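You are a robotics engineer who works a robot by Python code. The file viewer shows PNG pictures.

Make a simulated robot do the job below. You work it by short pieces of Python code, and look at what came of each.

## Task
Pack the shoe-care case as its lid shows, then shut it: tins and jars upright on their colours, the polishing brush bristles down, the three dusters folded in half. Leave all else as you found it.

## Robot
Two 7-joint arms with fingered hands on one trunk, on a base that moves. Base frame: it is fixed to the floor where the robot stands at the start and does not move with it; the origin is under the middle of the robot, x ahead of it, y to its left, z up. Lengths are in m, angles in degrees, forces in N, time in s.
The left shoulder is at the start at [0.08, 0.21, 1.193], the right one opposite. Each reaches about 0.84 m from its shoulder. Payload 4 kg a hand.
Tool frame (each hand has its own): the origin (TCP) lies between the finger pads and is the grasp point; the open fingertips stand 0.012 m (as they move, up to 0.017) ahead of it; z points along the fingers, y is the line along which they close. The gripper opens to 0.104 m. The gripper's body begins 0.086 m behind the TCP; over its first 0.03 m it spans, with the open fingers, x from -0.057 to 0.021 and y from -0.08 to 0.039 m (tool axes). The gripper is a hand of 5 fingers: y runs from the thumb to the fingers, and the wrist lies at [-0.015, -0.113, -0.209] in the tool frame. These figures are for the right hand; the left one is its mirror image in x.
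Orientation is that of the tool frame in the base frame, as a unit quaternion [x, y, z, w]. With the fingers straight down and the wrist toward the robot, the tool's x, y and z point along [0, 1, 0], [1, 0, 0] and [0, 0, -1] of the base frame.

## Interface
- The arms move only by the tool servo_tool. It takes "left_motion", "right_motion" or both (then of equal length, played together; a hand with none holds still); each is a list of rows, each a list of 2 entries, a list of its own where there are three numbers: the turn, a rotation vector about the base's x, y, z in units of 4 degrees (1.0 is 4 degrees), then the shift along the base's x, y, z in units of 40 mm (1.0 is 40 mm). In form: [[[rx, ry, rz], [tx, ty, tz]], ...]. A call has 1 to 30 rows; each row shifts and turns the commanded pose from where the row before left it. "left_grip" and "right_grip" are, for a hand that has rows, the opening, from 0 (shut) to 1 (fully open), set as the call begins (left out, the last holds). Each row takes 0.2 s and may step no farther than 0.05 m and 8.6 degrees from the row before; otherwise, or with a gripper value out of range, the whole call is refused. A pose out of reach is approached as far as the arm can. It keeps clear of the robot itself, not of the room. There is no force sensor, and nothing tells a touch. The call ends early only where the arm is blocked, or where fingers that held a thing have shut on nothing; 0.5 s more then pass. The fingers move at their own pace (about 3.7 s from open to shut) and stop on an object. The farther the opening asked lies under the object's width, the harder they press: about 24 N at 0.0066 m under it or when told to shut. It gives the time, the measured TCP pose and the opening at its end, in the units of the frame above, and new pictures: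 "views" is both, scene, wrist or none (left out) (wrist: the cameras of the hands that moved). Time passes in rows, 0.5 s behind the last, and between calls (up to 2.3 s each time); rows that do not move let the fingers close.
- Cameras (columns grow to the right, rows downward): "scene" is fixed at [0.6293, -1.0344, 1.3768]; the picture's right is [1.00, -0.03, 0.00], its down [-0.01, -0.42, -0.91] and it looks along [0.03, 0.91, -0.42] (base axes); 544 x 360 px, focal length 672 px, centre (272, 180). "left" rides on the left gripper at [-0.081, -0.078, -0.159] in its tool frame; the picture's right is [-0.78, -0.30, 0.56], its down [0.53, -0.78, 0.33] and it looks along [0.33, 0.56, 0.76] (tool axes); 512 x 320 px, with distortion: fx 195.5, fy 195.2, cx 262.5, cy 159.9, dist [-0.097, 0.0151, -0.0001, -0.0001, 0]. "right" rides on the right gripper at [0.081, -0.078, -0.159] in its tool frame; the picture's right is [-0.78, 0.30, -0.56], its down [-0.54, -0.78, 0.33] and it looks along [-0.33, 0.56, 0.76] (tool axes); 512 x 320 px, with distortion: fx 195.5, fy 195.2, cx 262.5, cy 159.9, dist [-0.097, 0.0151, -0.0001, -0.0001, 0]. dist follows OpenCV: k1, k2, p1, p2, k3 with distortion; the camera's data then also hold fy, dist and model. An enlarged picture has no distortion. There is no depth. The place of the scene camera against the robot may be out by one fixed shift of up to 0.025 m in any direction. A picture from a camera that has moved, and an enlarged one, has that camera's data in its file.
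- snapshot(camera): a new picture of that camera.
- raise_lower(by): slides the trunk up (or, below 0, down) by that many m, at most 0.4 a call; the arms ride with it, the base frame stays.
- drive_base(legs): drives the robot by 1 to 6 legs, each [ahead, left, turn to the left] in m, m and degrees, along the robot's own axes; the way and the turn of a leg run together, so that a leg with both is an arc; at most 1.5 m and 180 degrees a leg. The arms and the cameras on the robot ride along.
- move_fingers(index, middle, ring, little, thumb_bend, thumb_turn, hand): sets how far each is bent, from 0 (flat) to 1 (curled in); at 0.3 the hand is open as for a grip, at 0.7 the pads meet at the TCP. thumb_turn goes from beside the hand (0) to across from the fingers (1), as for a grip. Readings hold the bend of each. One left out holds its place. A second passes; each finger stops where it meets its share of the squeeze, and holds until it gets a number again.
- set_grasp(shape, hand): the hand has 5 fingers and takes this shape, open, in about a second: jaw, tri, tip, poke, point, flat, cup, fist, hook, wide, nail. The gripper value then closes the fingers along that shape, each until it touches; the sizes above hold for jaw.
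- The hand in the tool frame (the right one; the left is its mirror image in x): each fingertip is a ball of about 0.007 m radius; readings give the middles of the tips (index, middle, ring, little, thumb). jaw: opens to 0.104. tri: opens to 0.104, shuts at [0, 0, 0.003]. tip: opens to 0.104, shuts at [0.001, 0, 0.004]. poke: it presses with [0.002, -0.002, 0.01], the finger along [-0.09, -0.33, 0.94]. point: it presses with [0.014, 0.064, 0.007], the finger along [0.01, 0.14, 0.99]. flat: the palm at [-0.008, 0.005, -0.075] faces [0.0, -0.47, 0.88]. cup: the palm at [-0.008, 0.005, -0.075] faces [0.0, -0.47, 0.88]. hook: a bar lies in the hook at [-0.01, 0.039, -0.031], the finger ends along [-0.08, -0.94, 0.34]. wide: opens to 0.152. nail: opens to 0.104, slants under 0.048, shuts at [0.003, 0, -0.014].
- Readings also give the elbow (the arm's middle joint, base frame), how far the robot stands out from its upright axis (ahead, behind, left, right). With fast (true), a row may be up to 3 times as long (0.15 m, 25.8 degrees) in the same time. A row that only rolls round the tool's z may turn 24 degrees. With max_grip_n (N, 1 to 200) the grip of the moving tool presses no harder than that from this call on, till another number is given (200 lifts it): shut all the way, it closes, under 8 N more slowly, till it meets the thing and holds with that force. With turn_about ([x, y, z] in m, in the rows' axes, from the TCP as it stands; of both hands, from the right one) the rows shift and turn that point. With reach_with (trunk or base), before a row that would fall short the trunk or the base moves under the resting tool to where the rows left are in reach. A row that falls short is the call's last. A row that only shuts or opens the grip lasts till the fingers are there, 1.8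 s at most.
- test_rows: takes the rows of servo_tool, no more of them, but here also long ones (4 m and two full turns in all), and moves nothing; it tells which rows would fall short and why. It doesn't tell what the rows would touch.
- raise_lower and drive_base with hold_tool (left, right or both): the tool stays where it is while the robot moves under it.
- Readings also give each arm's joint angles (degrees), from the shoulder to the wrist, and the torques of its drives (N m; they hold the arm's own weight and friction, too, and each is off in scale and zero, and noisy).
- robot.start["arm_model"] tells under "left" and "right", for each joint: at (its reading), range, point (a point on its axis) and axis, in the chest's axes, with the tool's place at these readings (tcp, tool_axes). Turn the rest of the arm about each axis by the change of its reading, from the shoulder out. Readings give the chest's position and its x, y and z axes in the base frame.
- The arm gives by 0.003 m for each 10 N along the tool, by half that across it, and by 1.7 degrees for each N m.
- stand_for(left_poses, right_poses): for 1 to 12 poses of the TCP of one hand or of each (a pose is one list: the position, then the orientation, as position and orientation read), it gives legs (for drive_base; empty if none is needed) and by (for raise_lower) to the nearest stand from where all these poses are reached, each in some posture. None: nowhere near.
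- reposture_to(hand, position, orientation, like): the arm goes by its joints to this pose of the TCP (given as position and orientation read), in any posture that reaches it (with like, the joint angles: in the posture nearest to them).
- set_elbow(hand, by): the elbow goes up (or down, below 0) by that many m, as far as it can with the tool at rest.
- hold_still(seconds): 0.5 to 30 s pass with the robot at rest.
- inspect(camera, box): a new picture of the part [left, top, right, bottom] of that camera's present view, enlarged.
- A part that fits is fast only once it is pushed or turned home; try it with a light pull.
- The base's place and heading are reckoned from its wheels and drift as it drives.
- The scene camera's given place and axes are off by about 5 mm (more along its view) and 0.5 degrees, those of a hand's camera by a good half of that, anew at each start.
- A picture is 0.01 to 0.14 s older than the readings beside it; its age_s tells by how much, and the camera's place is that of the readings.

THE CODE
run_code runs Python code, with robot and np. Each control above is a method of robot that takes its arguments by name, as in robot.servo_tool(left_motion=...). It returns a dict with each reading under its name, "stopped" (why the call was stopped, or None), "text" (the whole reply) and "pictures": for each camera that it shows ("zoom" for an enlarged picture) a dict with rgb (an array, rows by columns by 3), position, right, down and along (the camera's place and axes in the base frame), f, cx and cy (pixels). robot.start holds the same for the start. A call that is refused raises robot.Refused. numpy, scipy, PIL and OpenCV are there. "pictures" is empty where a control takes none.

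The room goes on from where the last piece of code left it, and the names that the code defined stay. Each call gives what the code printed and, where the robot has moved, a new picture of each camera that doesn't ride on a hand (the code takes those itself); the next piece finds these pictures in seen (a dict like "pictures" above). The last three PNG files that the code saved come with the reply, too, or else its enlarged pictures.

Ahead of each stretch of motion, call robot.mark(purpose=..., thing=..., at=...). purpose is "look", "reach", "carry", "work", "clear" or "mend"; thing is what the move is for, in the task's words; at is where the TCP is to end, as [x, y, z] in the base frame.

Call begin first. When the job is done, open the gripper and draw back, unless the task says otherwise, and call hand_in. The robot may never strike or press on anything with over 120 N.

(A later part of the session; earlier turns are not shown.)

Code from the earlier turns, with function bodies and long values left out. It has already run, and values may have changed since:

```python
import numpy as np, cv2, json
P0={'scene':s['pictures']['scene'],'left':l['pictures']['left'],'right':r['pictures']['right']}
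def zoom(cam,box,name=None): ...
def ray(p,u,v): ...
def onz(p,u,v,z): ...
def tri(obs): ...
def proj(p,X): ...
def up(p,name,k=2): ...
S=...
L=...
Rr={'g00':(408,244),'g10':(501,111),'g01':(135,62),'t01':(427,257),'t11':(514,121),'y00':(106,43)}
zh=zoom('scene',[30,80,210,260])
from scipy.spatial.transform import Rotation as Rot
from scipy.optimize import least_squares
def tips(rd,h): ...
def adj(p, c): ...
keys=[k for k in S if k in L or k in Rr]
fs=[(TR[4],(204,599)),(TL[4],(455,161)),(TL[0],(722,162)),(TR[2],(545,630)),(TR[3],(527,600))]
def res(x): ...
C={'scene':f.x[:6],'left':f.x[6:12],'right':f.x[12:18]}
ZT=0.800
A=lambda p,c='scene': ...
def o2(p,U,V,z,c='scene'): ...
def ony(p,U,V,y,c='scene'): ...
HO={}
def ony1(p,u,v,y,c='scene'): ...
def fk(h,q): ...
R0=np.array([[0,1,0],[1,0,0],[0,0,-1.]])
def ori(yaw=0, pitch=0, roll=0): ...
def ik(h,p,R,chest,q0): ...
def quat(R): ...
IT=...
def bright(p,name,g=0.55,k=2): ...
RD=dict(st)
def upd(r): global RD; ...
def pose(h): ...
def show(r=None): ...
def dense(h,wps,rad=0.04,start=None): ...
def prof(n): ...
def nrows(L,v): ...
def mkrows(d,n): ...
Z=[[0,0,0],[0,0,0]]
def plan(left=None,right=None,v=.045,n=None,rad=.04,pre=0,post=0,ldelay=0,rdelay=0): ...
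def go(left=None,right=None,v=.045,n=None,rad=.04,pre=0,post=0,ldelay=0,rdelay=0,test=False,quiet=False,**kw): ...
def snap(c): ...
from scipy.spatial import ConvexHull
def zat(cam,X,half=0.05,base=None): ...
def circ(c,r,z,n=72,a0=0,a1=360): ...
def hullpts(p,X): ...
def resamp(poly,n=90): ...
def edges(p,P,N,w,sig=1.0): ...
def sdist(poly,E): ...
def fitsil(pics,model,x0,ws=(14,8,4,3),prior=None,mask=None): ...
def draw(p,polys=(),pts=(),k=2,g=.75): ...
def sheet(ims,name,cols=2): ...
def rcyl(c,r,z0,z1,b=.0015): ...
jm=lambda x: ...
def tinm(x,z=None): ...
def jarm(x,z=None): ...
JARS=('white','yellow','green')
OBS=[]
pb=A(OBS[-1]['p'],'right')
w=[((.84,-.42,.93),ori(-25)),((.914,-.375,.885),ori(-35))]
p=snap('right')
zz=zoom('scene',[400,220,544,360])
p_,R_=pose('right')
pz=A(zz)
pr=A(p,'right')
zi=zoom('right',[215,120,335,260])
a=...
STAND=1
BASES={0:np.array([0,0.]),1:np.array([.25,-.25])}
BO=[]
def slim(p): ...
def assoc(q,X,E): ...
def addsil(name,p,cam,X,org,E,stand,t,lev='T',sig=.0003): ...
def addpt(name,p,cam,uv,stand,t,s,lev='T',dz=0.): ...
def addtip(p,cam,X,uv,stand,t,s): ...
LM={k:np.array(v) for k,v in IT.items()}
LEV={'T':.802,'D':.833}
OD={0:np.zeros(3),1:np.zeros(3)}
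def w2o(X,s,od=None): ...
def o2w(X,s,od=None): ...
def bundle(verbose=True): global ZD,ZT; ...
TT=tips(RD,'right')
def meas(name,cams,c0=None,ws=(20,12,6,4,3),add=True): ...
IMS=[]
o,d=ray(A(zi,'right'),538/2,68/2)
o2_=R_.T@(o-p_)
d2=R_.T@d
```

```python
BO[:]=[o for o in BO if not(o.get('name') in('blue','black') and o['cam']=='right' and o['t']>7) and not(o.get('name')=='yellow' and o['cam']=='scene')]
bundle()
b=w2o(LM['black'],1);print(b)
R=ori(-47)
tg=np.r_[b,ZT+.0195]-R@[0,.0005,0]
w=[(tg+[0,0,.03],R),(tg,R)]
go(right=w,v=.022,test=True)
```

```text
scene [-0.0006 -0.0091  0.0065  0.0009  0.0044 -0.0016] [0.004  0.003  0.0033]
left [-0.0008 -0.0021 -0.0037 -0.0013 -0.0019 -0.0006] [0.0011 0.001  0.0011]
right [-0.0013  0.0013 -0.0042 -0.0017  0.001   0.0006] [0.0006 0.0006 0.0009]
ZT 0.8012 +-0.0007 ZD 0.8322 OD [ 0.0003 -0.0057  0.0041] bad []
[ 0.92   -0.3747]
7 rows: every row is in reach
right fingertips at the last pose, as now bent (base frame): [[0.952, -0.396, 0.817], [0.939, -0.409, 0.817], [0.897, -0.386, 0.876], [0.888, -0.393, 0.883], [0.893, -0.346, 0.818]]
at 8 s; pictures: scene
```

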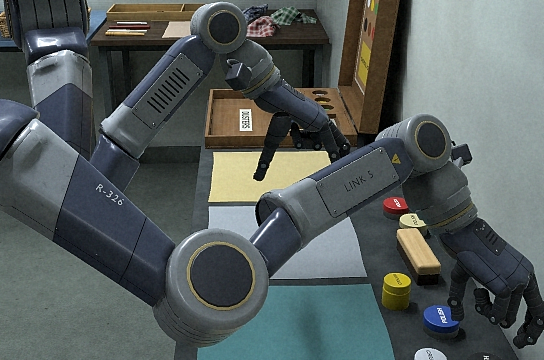

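```python
robot.mark(purpose='reach',thing='black polish tin',at=tg.round(3).tolist())
go(right=w,v=.022)
upd(robot.servo_tool(right_motion=[Z],right_grip=0,max_grip_n=10));show();print(RD['right_fingertips'])
def balls(p,cam,T):
    g=np.random.default_rng(0).normal(size=(500,3));g/=np.linalg.norm(g,axis=1)[:,None]
    return [hullpts(A(p,cam),t+.007*g) for t in T]
zi=zat('right',pose('right')[0],.045)
sheet([draw(zi,[hullpts(A(zi,'right'),tinm(b))]+balls(zi,'right',tips(RD,'right')[[0,1,4]]))],'a')
```

```text
t 9.5 stopped None base [0.251, -0.2514, -0.0] chest [0.2556, -0.2491, 1.1933]
  left [0.6985, -0.1439, 0.9823] ypr [ 0.  -0.1  0.1] w 0.102 q [-67.3, 47.5, 58.3, 119.9, -41.8, -98.1, -20.2] elb [0.399, -0.243, 0.983]
  right [0.9198, -0.3742, 0.8203] ypr [-47.1  -0.2  -0.3] w 0.0612 q [0.7, 60.3, -57.1, 41.7, 10.2, -81.8, 84.2] elb [0.587, -0.478, 1.035]
t 11.2 stopped None base [0.251, -0.2514, -0.0] chest [0.2555, -0.2492, 1.1933]
  left [0.6984, -0.1439, 0.9824] ypr [ 0.  -0.1  0.1] w 0.102 q [-67.3, 47.5, 58.3, 119.9, -41.9, -98.1, -20.2] elb [0.399, -0.243, 0.983]
  right [0.9197, -0.3745, 0.8203] ypr [-46.9  -0.2  -0.3] w 0.042 q [0.8, 60.2, -57.1, 41.8, 10.1, -81.8, 84.2] elb [0.587, -0.479, 1.035]
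[[0.0085, 0.0265, 0.0038], [-0.0092, 0.0285, 0.0036], [-0.0244, -0.007, -0.06], [-0.035, -0.0081, -0.0669], [-0.0003, -0.0295, 0.0031]]
at 11 s; pictures: scene, a.png
```

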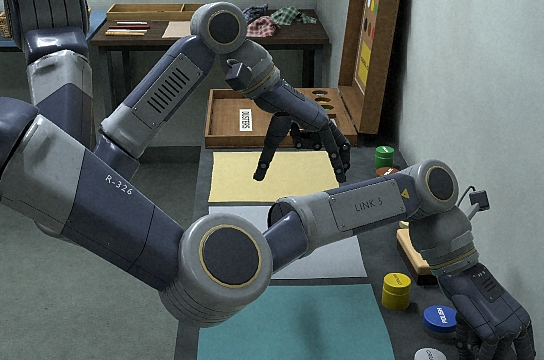

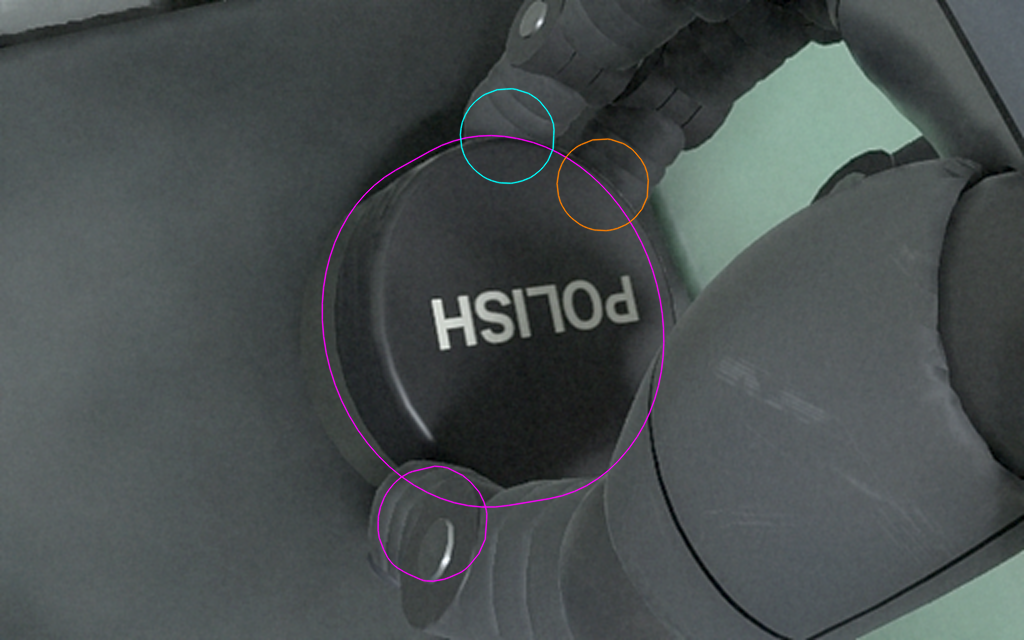

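```python
zl=zat('left',pose('right')[0],.04)
sheet([draw(zl,[hullpts(A(zl,'left'),tinm(b))]+balls(zl,'left',tips(RD,'right')[[0,1,4]]),g=.5),draw(zl,g=.5)],'a',1)
```

```text
at 11 s; pictures: a.png
```

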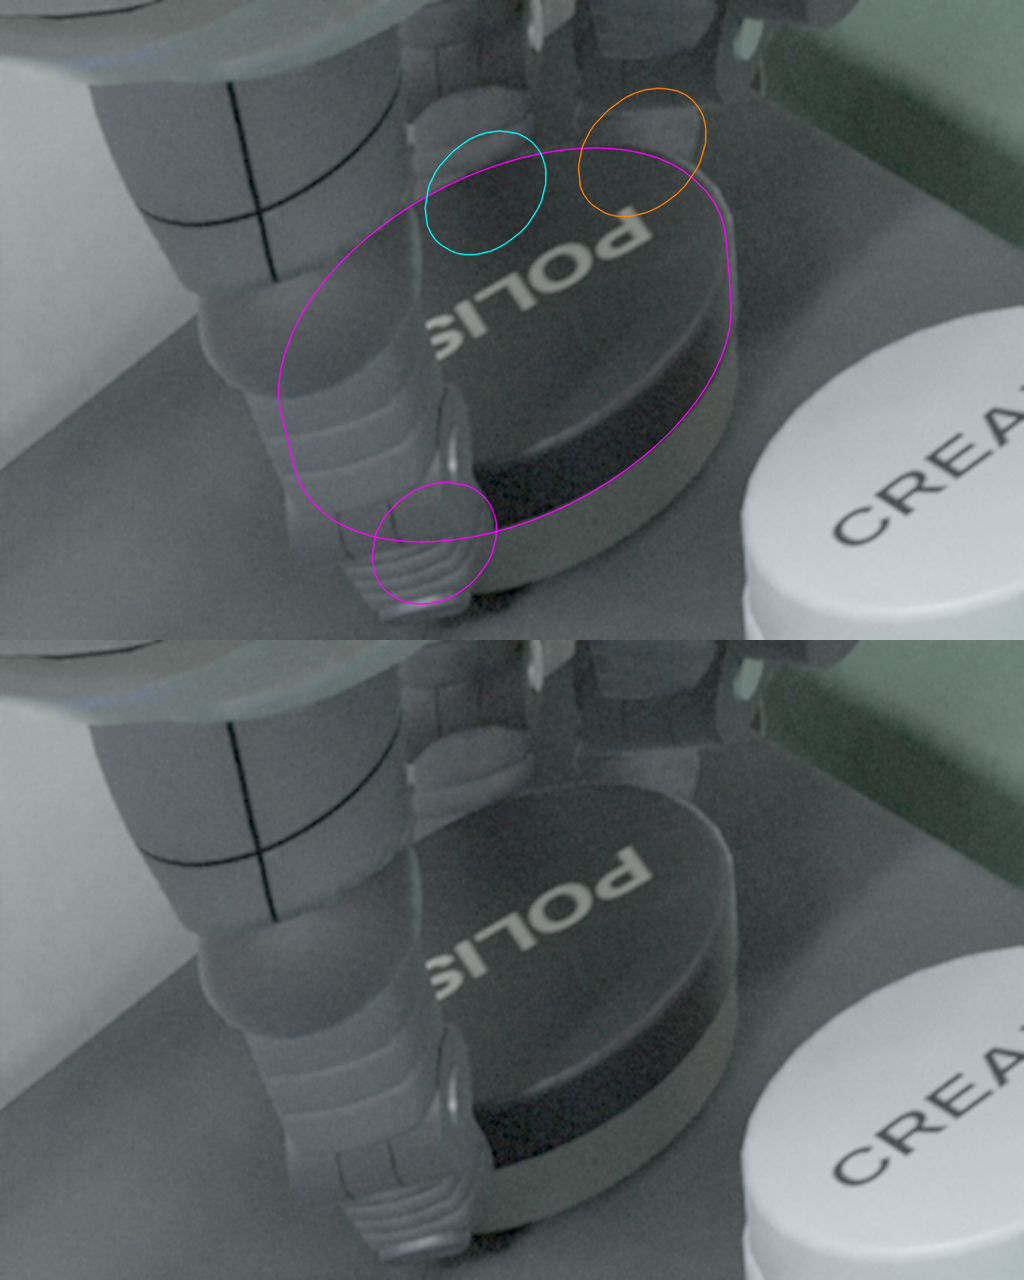

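```python
def inhand(h,name,x0=None,cams=None,ws=(16,10,6,4,3),tilt=False,k=1):
    m=jarm if name in JARS else tinm;p_,R_=pose(h);Rl=R_@R0.T
    def model(x):
        X=m([0,0],0.)
        if len(x)>3:X=X@Rot.from_rotvec([x[3],x[4],0]).as_matrix().T
        return p_+(X+x[:3])@Rl.T
    x0=np.array(x0 if x0 is not None else GR[h],float)
    if tilt and len(x0)==3:x0=np.r_[x0,0,0]
    ps=[zat(c,p_,.045) for c in(cams or(h,))]
    x,Es,q=fitsil(ps,model,x0,ws,prior=([.003,.003,.0003,.03,.03] if len(ps)==1 else [.003,.003,.002,.05,.05])[:len(x0)])
    for p,(qq,E) in zip(ps,Es):IMS.append(draw(p,[hullpts(qq,model(x))],[E],k=k,g=.6))
    print('in hand',h,name,x,q);return x
GR={'right':np.array([0,0,ZT-pose('right')[0][2]])}
IMS=[];g0=inhand('right','black')
robot.mark(purpose='carry',thing='black polish tin',at=[0.733,0.721,0.842])
p_,R_=pose('right')
go(right=[(p_+[-.002,0,.03],R_),(p_+[-.012,-.005,.07],R_)],v=.025)
g1=inhand('right','black',g0);g2=inhand('right','black',g0,cams=('right','left'),tilt=True);sheet(IMS,'a')
```

```text
in hand right black [ 0.0066 -0.005  -0.0293] (72, 0.61)
t 12.6 stopped None base [0.251, -0.2514, -0.0] chest [0.2556, -0.2492, 1.1933]
  left [0.6984, -0.1439, 0.9824] ypr [ 0.  -0.1  0.1] w 0.102 q [-67.3, 47.5, 58.3, 119.9, -41.9, -98.1, -20.2] elb [0.399, -0.243, 0.983]
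  right [0.9083, -0.3794, 0.891] ypr [-46.9  -0.2  -0.2] w 0.042 q [4.7, 62.8, -54.9, 53.8, 10.6, -93.2, 80.4] elb [0.592, -0.496, 1.046]
in hand right black [ 0.0066 -0.0048 -0.0285] (67, 0.46)
in hand right black [ 0.0111 -0.0084 -0.0284 -0.286  -0.3135] (109, 0.56)
at 13 s; pictures: scene, a.png
```

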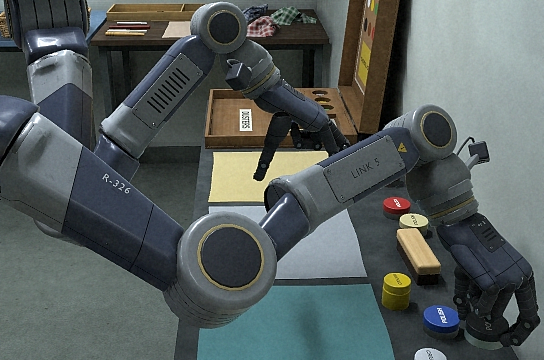

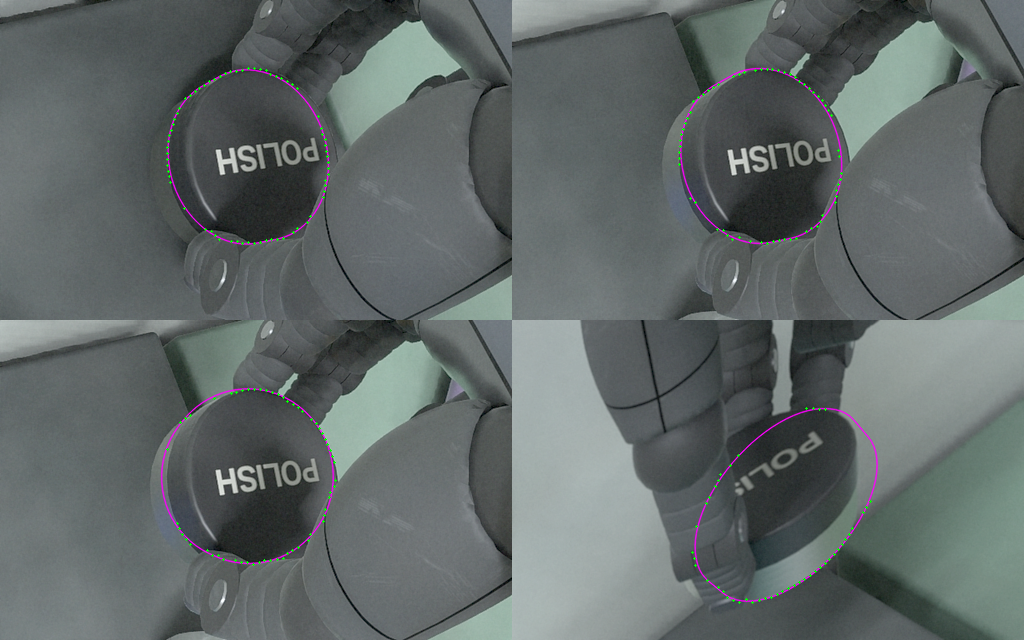

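```python
def fitsil(pics,model,x0,ws=(14,8,4,3),prior=None,mask=None):
    x=np.array(x0,float);x0=x.copy();pr_=np.array(prior if prior is not None else [1.]*len(x))
    def ml(y):
        m=model(y);return m if isinstance(m,list) else [m]
    for w in ws:
        Es=[]
        for p in pics:
            q=A(p,p['cam'])
            for j,X in enumerate(ml(x)):
                P,N=resamp(hullpts(q,X));E,ok,s=edges(p,P,N,w)
                if mask is not None: ok&=mask(p,E)
                Es.append((q,E[ok],j))
        def r(y):
            M=ml(y);return np.concatenate([sdist(hullpts(q,M[j]),E) for q,E,j in Es])
        for it in range(8):
            o=r(x);J=np.stack([(r(x+1e-5*e)-o)/1e-5 for e in np.eye(len(x))],1);W=1/(1+(o/max(w/5,.7))**2)/6
            x=x-np.linalg.solve(J.T@(W[:,None]*J)+np.diag(1/pr_**2),J.T@(W*o)+(x-x0)/pr_**2)
    o=r(x)
    return x,[(q,E) for q,E,j in Es],(len(o),round(float(np.mean(np.abs(o)<1)),2))
def tinfull(x,z=None):
    z=ZT if z is None else z
    return np.r_[tinm(x,z),circ(x,.0243,z+.001),circ(x,.0235,z)]
def inhand(h,name,x0=None,cams=None,ws=(12,8,5,3,3),tilt=False,k=1):
    ms=[jarm] if name in JARS else ([tinm,tinfull] if name=='black' else [tinm]);p_,R_=pose(h);Rl=R_@R0.T
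    def model(x):
        out=[]
        for m in ms:
            X=m([0,0],0.)
            if len(x)>3:X=X@Rot.from_rotvec([x[3],x[4],0]).as_matrix().T
            out.append(p_+(X+x[:3])@Rl.T)
        return out
    x0=np.array(x0 if x0 is not None else GR[h],float)
    if tilt and len(x0)==3:x0=np.r_[x0,0,0]
    ps=[zat(c,p_,.04) for c in(cams or(h,))]
    x,Es,q=fitsil(ps,model,x0,ws,prior=([.003,.003,.00003,.02,.02] if len(ps)==1 else [.003,.003,.001,.03,.03])[:len(x0)])
    for i,p in enumerate(ps):IMS.append(draw(p,[hullpts(A(p,p['cam']),X) for X in model(x)],[E for _,E in Es[i*len(ms):(i+1)*len(ms)]],k=k,g=.6))
    print('in hand',h,name,x,q);return x
IMS=[];g1=inhand('right','black',k=2);g2=inhand('right','black',g1,cams=('right','left','scene'),tilt=True);sheet(IMS[:1],'a');sheet(IMS[1:],'b')
```

```text
in hand right black [ 0.0009 -0.0017 -0.0191] (123, 0.56)
in hand right black [-0.0001 -0.0013 -0.018  -0.0301 -0.0194] (342, 0.57)
at 13 s; pictures: a.png, b.png
```

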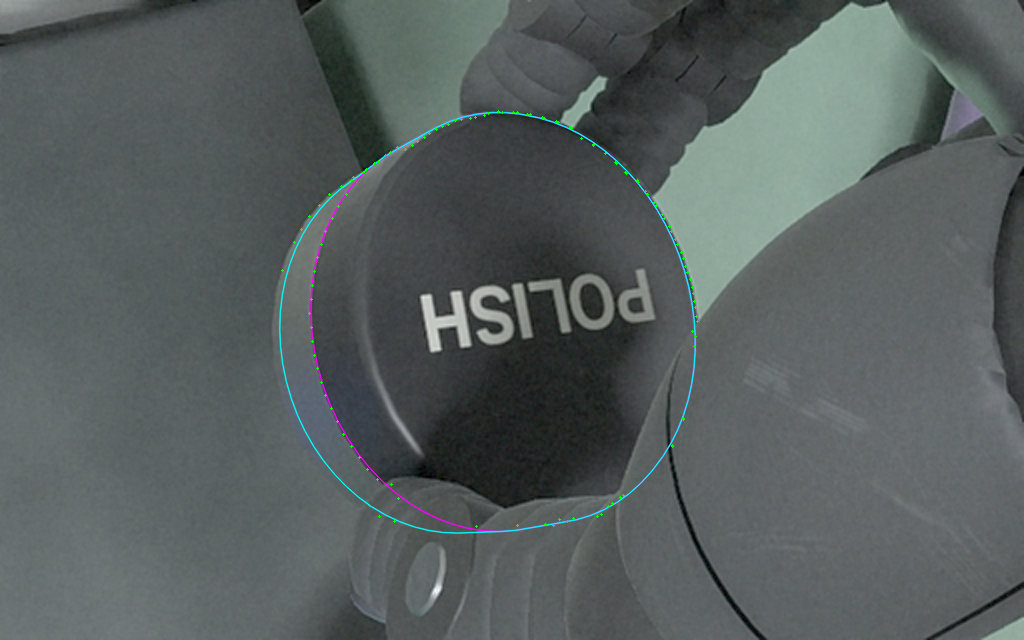

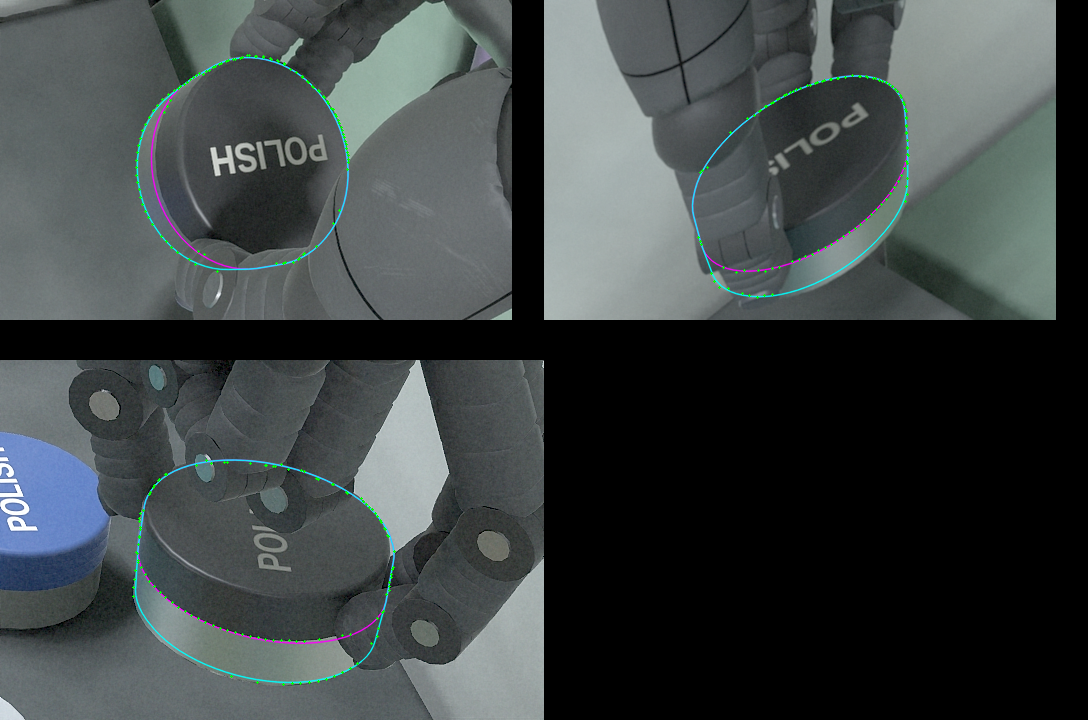

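```python
GR['right']=np.array([.0006,-.0015,-.0190])
def tinfull(x,z=None):
    z=ZT if z is None else z
    return np.r_[tinm(x,z),circ(x,.0246,z+.0003),circ(x,.0243,z)]
wj=w2o(LM['white'],1)
wr=[((.82,-.47,.925),ori(-30)),((.70,-.57,.93),ori(-5))]
wl=[((.81,-.32,.945),ori(-15)),((wj[0]-.003,wj[1]+.004,.895),ori(-20))]
go(left=wl,right=wr,ldelay=3,test=True)
robot.mark(purpose='reach',thing='white cream jar',at=[.844,-.381,.838])
go(left=wl,right=wr,ldelay=3,left_grip=.5)
IMS=[];m=meas('white',('left',));meas('yellow',('left',));meas('blue',('left',));print(wj,RD['left_fingertips'])
zi=zat('left',pose('left')[0],.045)
sheet(IMS,'b');sheet([draw(zi,balls(zi,'left',tips(RD,'left')[[0,1,4]]))],'a')
```

```text
12 rows: every row is in reach
left fingertips at the last pose, as now bent (base frame): [[0.892, -0.405, 0.892], [0.899, -0.388, 0.891], [0.841, -0.35, 0.95], [0.845, -0.339, 0.957], [0.784, -0.356, 0.893]]
right fingertips at the last pose, as now bent (base frame): [[0.727, -0.564, 0.926], [0.727, -0.582, 0.926], [0.693, -0.595, 0.996], [0.69, -0.607, 1.001], [0.67, -0.568, 0.926]]
t 16.1 stopped None base [0.251, -0.2514, -0.0] chest [0.2549, -0.2507, 1.1925]
  left [0.8403, -0.3772, 0.895] ypr [-19.8   0.1   0.2] w 0.0516 q [-58.1, 59.2, 50.5, 59.4, -39.8, -65.0, -4.9] elb [0.452, -0.26, 1.028]
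  right [0.7, -0.5706, 0.929] ypr [-4.9  0.2  0.1] w 0.042 q [78.1, 40.0, -67.4, 116.8, 34.8, -88.6, 15.5] elb [0.353, -0.645, 0.958]
white left [ 0.8437 -0.38  ] (90, 0.82)
yellow left [ 0.8375 -0.2064] (90, 0.92)
blue left [ 0.8895 -0.2745] (25, 0.68)
[ 0.8442 -0.3809] [[-0.0082, 0.0329, 0.0043], [0.0086, 0.0325, 0.004], [0.025, -0.0071, -0.0549], [0.0367, -0.0083, -0.0602], [-0.0003, -0.0345, 0.0034]]
at 16 s; pictures: scene, b.png, a.png
```

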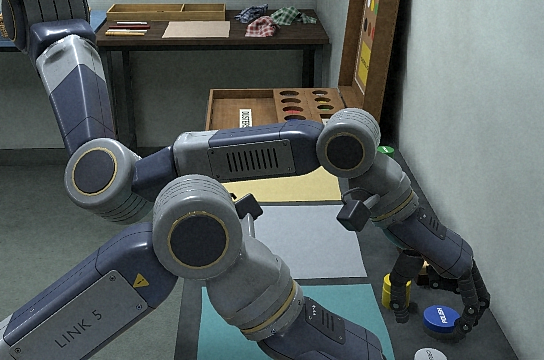

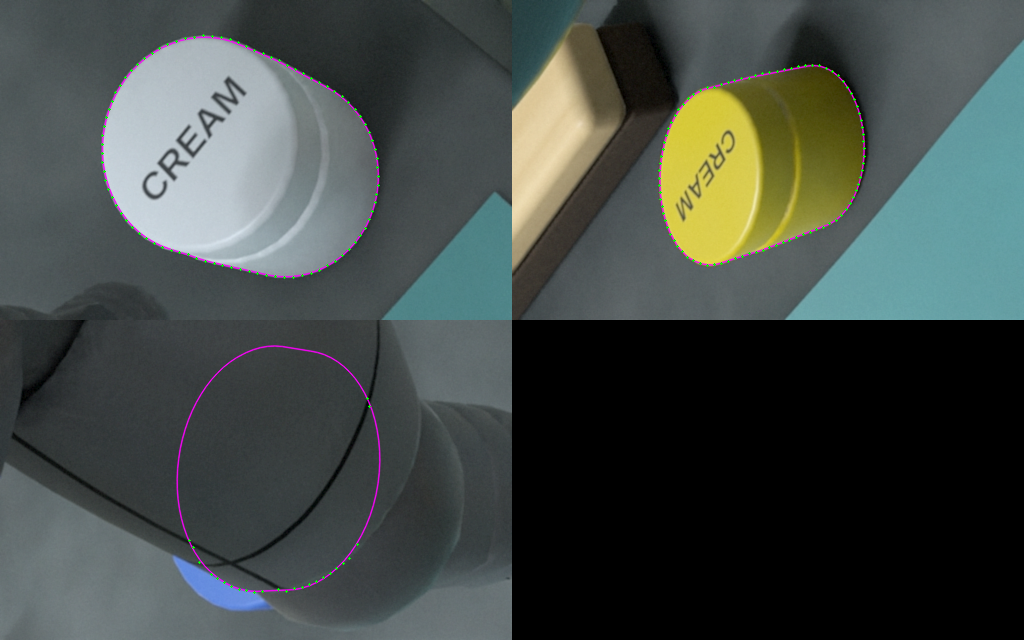

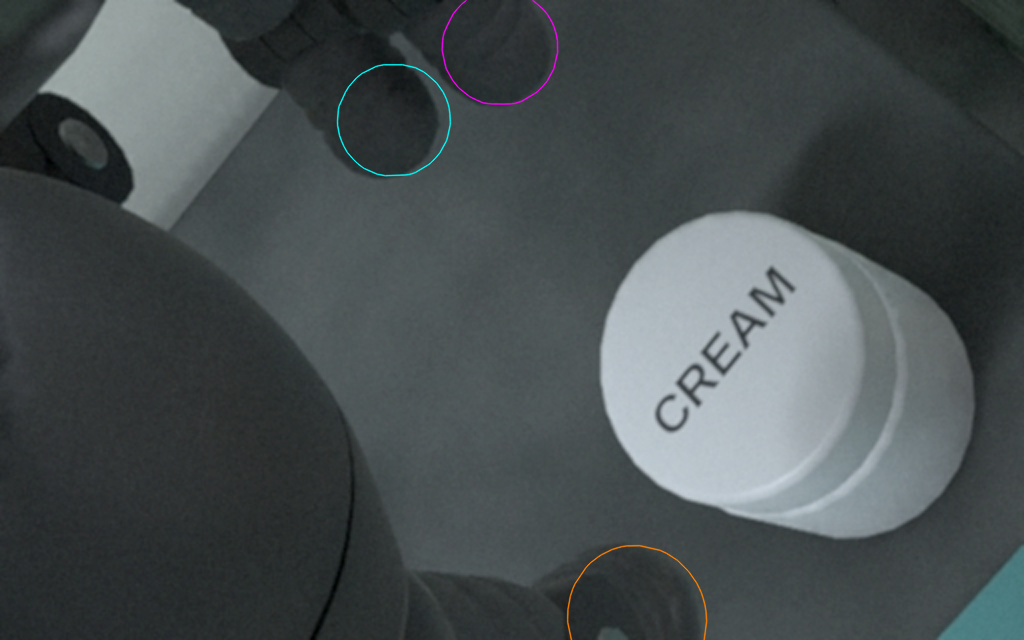

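```python
TT=tips(RD,'left')
addtip(zi,'left',TT[0],(492/2,46/2),1,RD['t'],2.5);addtip(zi,'left',TT[1],(384/2,121/2),1,RD['t'],2.5);addtip(zi,'left',TT[4],(630/2,615/2),1,RD['t'],4)
bundle()
wj=w2o(LM['white'],1);print(wj)
def grab(h,xy,z,R,name,f=10,v=.022):
    tg=np.r_[xy,z]-R@[0,.0005,0]
    robot.mark(purpose='reach',thing=name,at=tg.round(3).tolist())
    p_=pose(h)[0];go(**{h:[(np.r_[tg[:2],(tg[2]+p_[2])/2+.005],R),(tg,R)]},v=v,quiet=True)
    upd(robot.servo_tool(**{h+'_motion':[Z],h+'_grip':0},max_grip_n=f));show();print(RD[h+'_fingertips'])
    GR[h]=np.array([0,0,ZT-pose(h)[0][2]])
grab('left',wj,ZT+.038,ori(-20),'white cream jar')
IMS=[];GR['left']=inhand('left','white',k=2);sheet(IMS,'a')
```

```text
scene [-0.0001 -0.0097  0.006   0.      0.004  -0.001 ] [0.0039 0.0029 0.0032]
left [-0.0001 -0.0018 -0.0028 -0.     -0.0016 -0.0008] [0.0005 0.0005 0.0007]
right [-0.0014  0.0016 -0.0038 -0.0017  0.001   0.0004] [0.0006 0.0005 0.0007]
ZT 0.8008 +-0.0006 ZD 0.8318 OD [-0.     -0.0066  0.0057] bad []
[ 0.844 -0.381]
t 19.1 stopped None base [0.251, -0.2514, -0.0] chest [0.2549, -0.2506, 1.1924]
  left [0.8433, -0.38, 0.8393] ypr [-20.1  -0.4  -0.3] w 0.0316 q [-56.2, 55.5, 50.8, 53.2, -37.8, -57.6, -2.9] elb [0.453, -0.247, 1.012]
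  right [0.7, -0.5706, 0.929] ypr [-4.9  0.2  0.1] w 0.042 q [78.1, 40.0, -67.4, 116.8, 34.8, -88.6, 15.5] elb [0.353, -0.645, 0.958]
[[-0.0092, 0.0216, 0.0041], [0.0085, 0.0221, 0.0037], [0.0244, -0.0071, -0.0604], [0.0346, -0.0081, -0.0659], [-0.0003, -0.025, 0.0022]]
in hand left white [-0.0015 -0.0004 -0.0385] (83, 0.98)
at 19 s; pictures: scene, a.png
```

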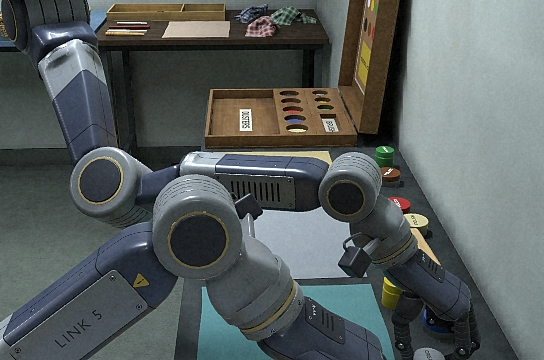

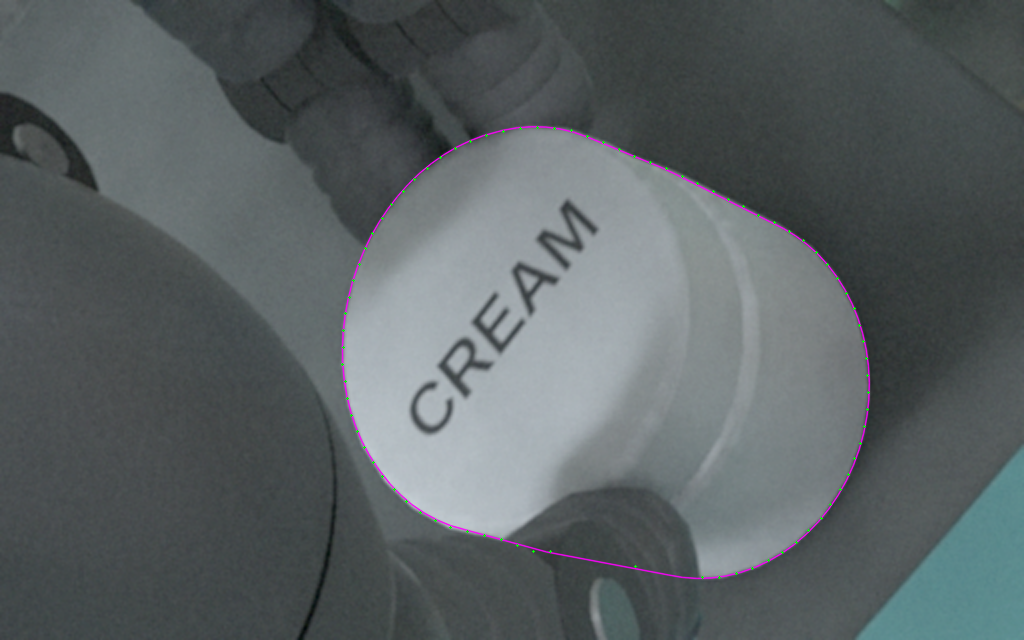

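```python
for k in HO:LM['h_'+k]=HO[k].copy()
HR={False:.0265,True:.0215}
def hole(name,cam,add=True,ws=(16,10,5,3,3),half=.04,fitr=False,mask=None,p=None):
    r=HR[name in JARS];c=LM['h_'+name] if cam=='scene' else w2o(LM['h_'+name],STAND)
    p=p or zat(cam,[c[0],c[1],ZD],half)
    m=lambda x:circ(x,x[2] if fitr else r,ZD)
    x,Es,q=fitsil([p],m,np.r_[c,r] if fitr else c,ws,mask=mask);print('hole',name,cam,x,'d',(x[:2]-c),q)
    IMS.append(draw(p,[hullpts(Es[0][0],m(x))],[Es[0][1]],k=1))
    if add and q[0]*q[1]>35:addsil('h_'+name,p,cam,m(x),np.r_[x[:2],ZD],Es[0][1],STAND,RD['t'],lev='D')
    return x
IMS=[]
for k in HO:hole(k,'scene',add=False,fitr=True,half=.03)
sheet(IMS,'a',2)
```

```text
hole black scene [0.732  0.7177 0.0264] d [-0.0008 -0.003 ] (90, 0.96)
hole brown scene [0.733  0.6508 0.0264] d [-0.0007 -0.0027] (90, 0.97)
hole red scene [0.734  0.5839 0.0264] d [-0.0006 -0.0021] (90, 0.98)
hole blue scene [0.7351 0.5171 0.0265] d [-0.0004 -0.0021] (90, 1.0)
hole cream scene [0.736  0.4501 0.0265] d [-0.0007 -0.002 ] (90, 0.97)
hole white scene [0.8157 0.7221 0.0215] d [-0.0007 -0.0018] (89, 0.99)
hole yellow scene [0.8166 0.6603 0.0215] d [-0.0006 -0.002 ] (88, 0.99)
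hole green scene [0.8176 0.5984 0.0215] d [-0.0005 -0.0022] (90, 0.99)
at 19 s; pictures: a.png
```

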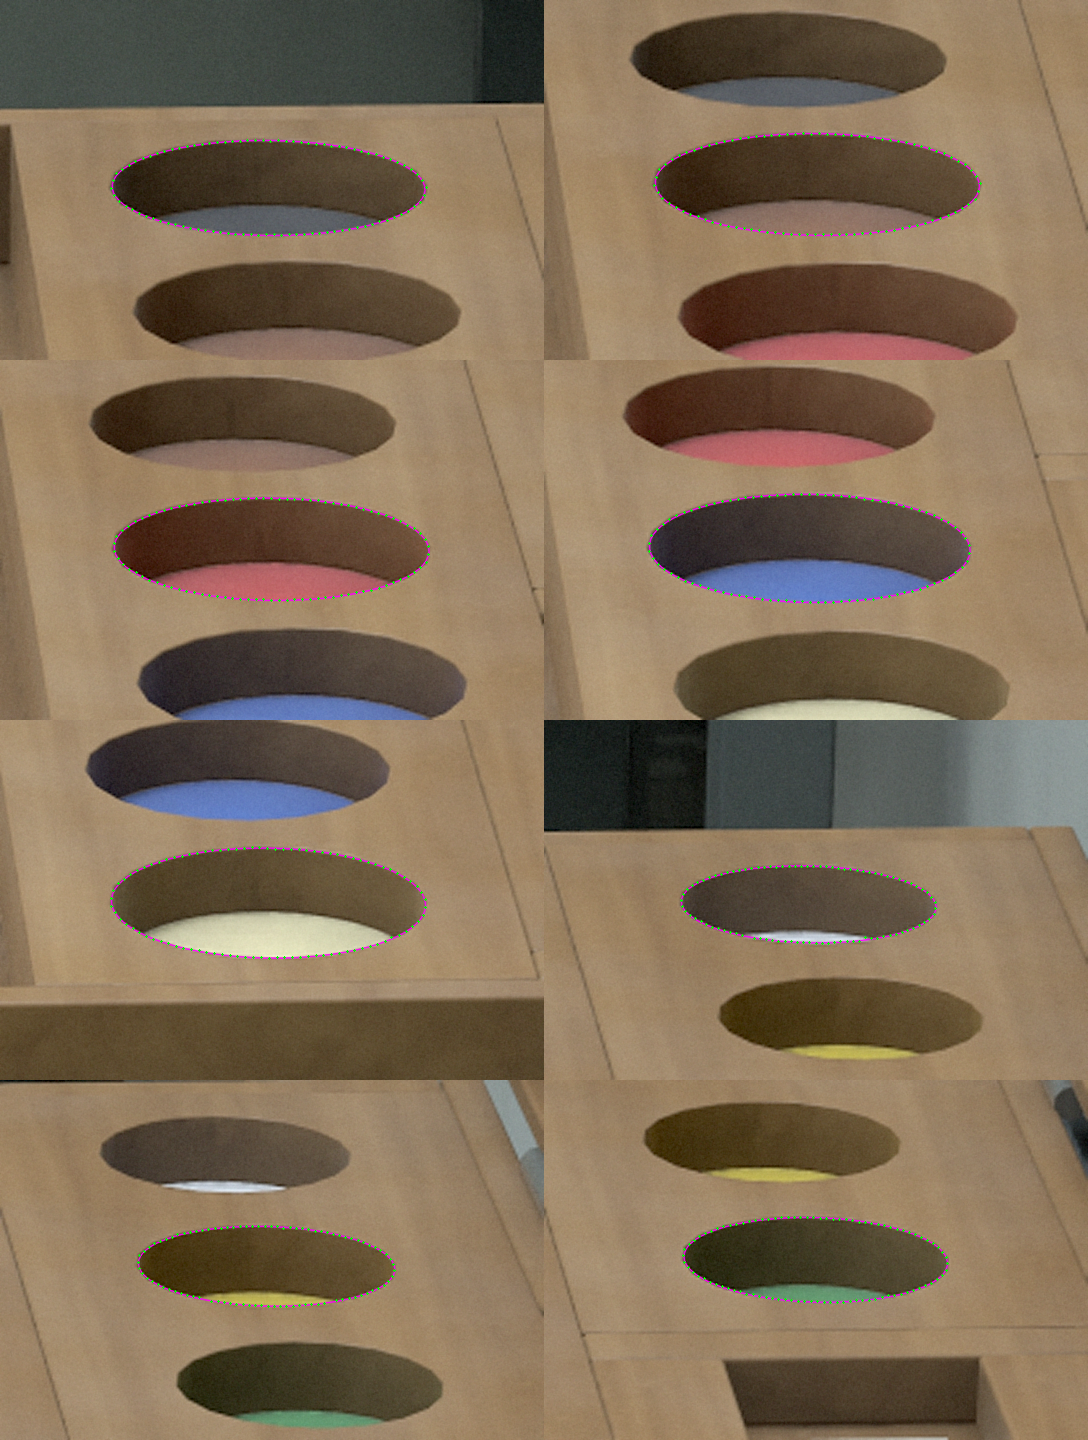

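```python
import io,contextlib
@contextlib.contextmanager
def hush():
    with contextlib.redirect_stdout(io.StringIO()):yield
with hush():
    for k in HO:LM['h_'+k]=hole(k,'scene',half=.03)
p_,R_=pose('left')
robot.mark(purpose='carry',thing='white cream jar',at=[.816,.722,.86])
go(left=[(p_+[0,0,.075],R_),((.80,-.27,.945),ori(-10)),((.775,-.12,.945),ori(0))],right=[((.70,-.43,.93),ori(5))])
def drive(x,y,th=0):
    global STAND
    bx,by,hd=RD['robot x, y, heading'];a=np.radians(hd);d=np.array([x-bx,y-by]);leg=[d[0]*np.cos(a)+d[1]*np.sin(a),-d[0]*np.sin(a)+d[1]*np.cos(a),th-hd]
    upd(robot.drive_base(legs=[[float(v) for v in leg]]))
    old=STAND;STAND+=1;BASES[STAND]=np.array(RD['robot x, y, heading'][:2]);OD[STAND]=np.r_[w2o(BASES[STAND],old)-BASES[STAND],OD[old][2]];show()
drive(.25,.5)
pl_=snap('left');pr_=snap('right')
sheet([draw(p,[hullpts(A(p,c),w2o(circ(LM['h_'+k],HR[k in JARS],ZD),STAND)) for k in HO]) for p,c in((pl_,'left'),(pr_,'right'))],'a',1)
```

```text
t 21.8 stopped None base [0.251, -0.2514, -0.0] chest [0.255, -0.2498, 1.1936]
  left [0.7749, -0.1198, 0.9448] ypr [-0.2  0.3  0.5] w 0.0308 q [-55.5, 48.1, 60.5, 104.8, -34.3, -87.1, -22.2] elb [0.441, -0.227, 0.986]
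  right [0.6996, -0.4304, 0.9303] ypr [ 4.6 -0.2 -0.1] w 0.0416 q [56.7, 40.1, -72.3, 121.4, 26.1, -93.7, 30.7] elb [0.42, -0.627, 0.96]
t 26.0 stopped None base [0.2414, 0.4958, 0.4] chest [0.2487, 0.4934, 1.1936]
  left [0.7682, 0.6263, 0.9452] ypr [-0.   0.2  0.3] w 0.0296 q [-55.3, 48.3, 60.5, 104.6, -34.2, -87.3, -22.3] elb [0.435, 0.518, 0.987]
  right [0.6945, 0.3155, 0.9301] ypr [ 4.9 -0.2 -0.2] w 0.0416 q [56.8, 40.1, -72.3, 121.4, 26.1, -93.7, 30.6] elb [0.416, 0.118, 0.96]
at 26 s; pictures: scene, a.png
```

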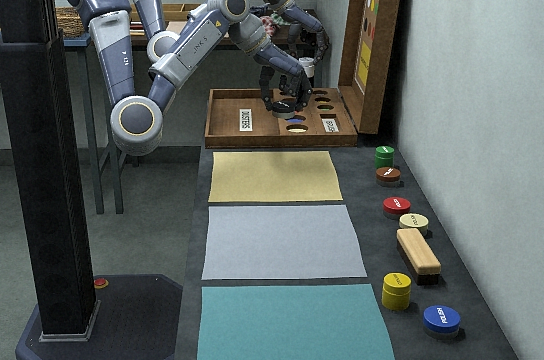

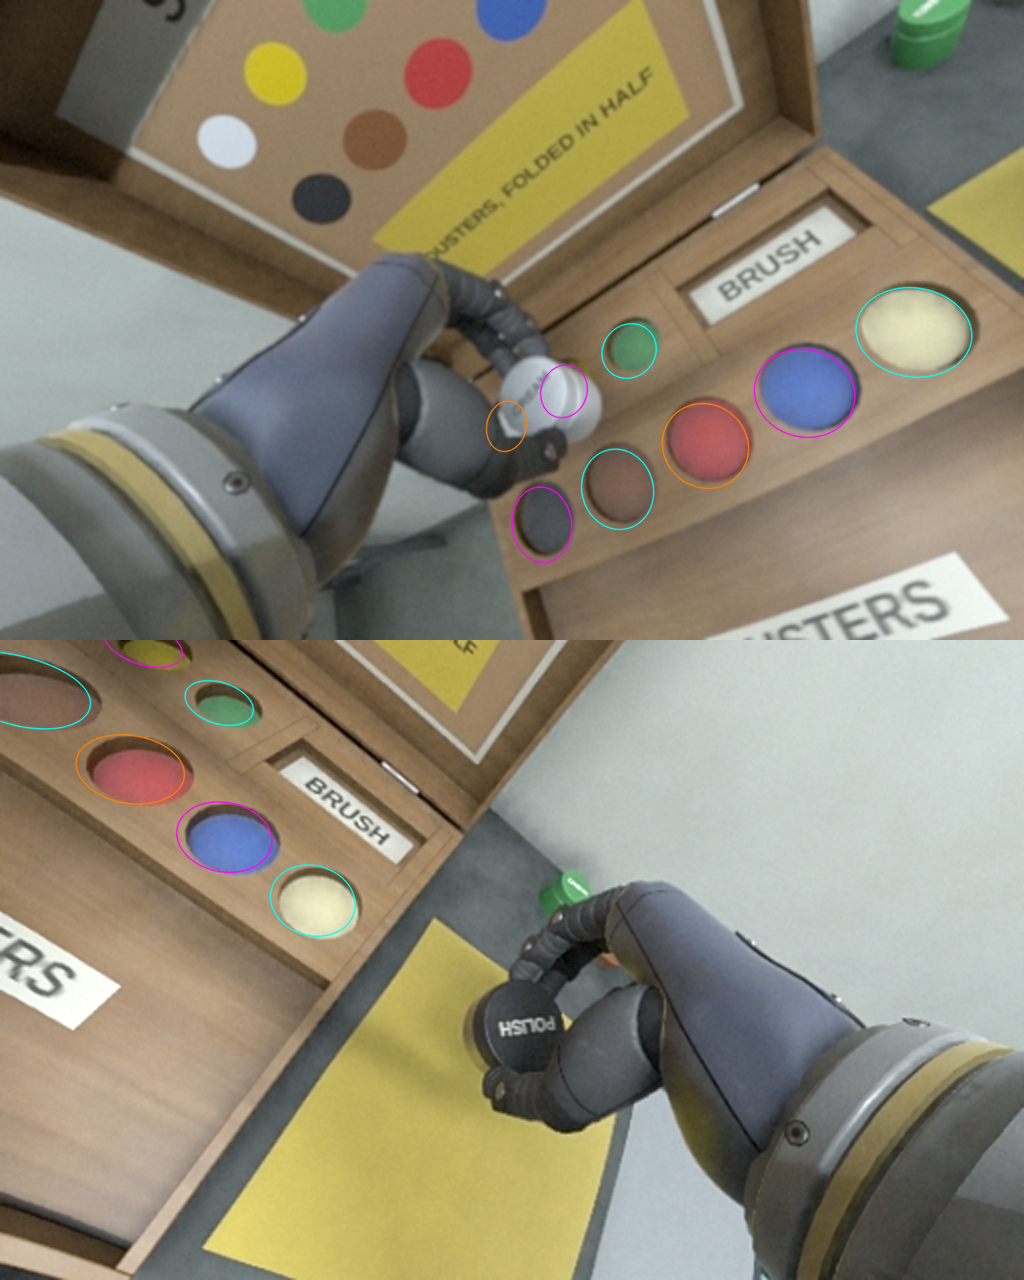

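```python
IMS=[]
x=hole('red','left',add=False,ws=(30,20,10,5,3));d=x-w2o(LM['h_red'],STAND);OD[STAND][:2]+=d
IMS=[]
for k in('black','brown','red','blue','cream','green'):hole(k,'left')
for k in('red','blue','cream','green'):hole(k,'right')
sheet(IMS,'a',3)
bundle()
IMS=[];g=inhand('left','white',tilt=True,k=2);g=inhand('left','white',tilt=True,cams=('left','scene'));g=inhand('right','black',tilt=True,cams=('right','scene'));sheet(IMS[:1],'b');sheet(IMS[1:],'c')
print(RD['left_fingertips'])
```

```text
hole red left [0.7318 0.5756] d [ 0.0026 -0.0045] (90, 0.54)
hole black left [0.7301 0.7102] d [0.0011 0.0008] (90, 0.81)
hole brown left [0.731  0.6428] d [0.0005 0.0003] (90, 0.57)
hole red left [0.7317 0.5756] d [-0.     -0.0001] (89, 0.58)
hole blue left [0.7326 0.5085] d [-0.0007 -0.0003] (90, 0.64)
hole cream left [0.7332 0.4412] d [-0.0014 -0.0006] (89, 0.66)
hole green left [0.8158 0.5897] d [ 0.0004 -0.0009] (90, 0.49)
hole red right [0.7321 0.5768] d [0.0003 0.0011] (87, 0.57)
hole blue right [0.7329 0.5095] d [-0.0004  0.0007] (82, 0.61)
hole cream right [0.7338 0.4423] d [-0.0008  0.0005] (87, 0.48)
hole green right [0.8164 0.5907] d [0.0011 0.0001] (90, 0.78)
scene [ 0.0002 -0.0095  0.0059  0.0003  0.0036 -0.0009] [0.0031 0.0012 0.0027]
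left [ 0.     -0.0017 -0.0027  0.0005 -0.0016 -0.001 ] [0.0005 0.0005 0.0007]
right [-0.0015  0.0015 -0.0037 -0.0019  0.0014  0.0001] [0.0005 0.0005 0.0006]
ZT 0.8011 +-0.0006 ZD 0.8329 OD [-0.0024 -0.0042 -0.004 ] bad []
in hand left white [-0.0015 -0.0006 -0.0385  0.0119 -0.009 ] (81, 0.98)
in hand left white [-0.0015 -0.0007 -0.0377  0.0271 -0.026 ] (133, 0.83)
in hand right black [-0.0007 -0.0014 -0.0178 -0.0069  0.026 ] (270, 0.65)
[[-0.0099, 0.0217, 0.004], [0.0091, 0.0219, 0.0038], [0.0254, -0.0058, -0.0646], [0.0372, -0.0061, -0.0706], [-0.0003, -0.025, 0.0022]]
at 26 s; pictures: a.png, b.png, c.png
```

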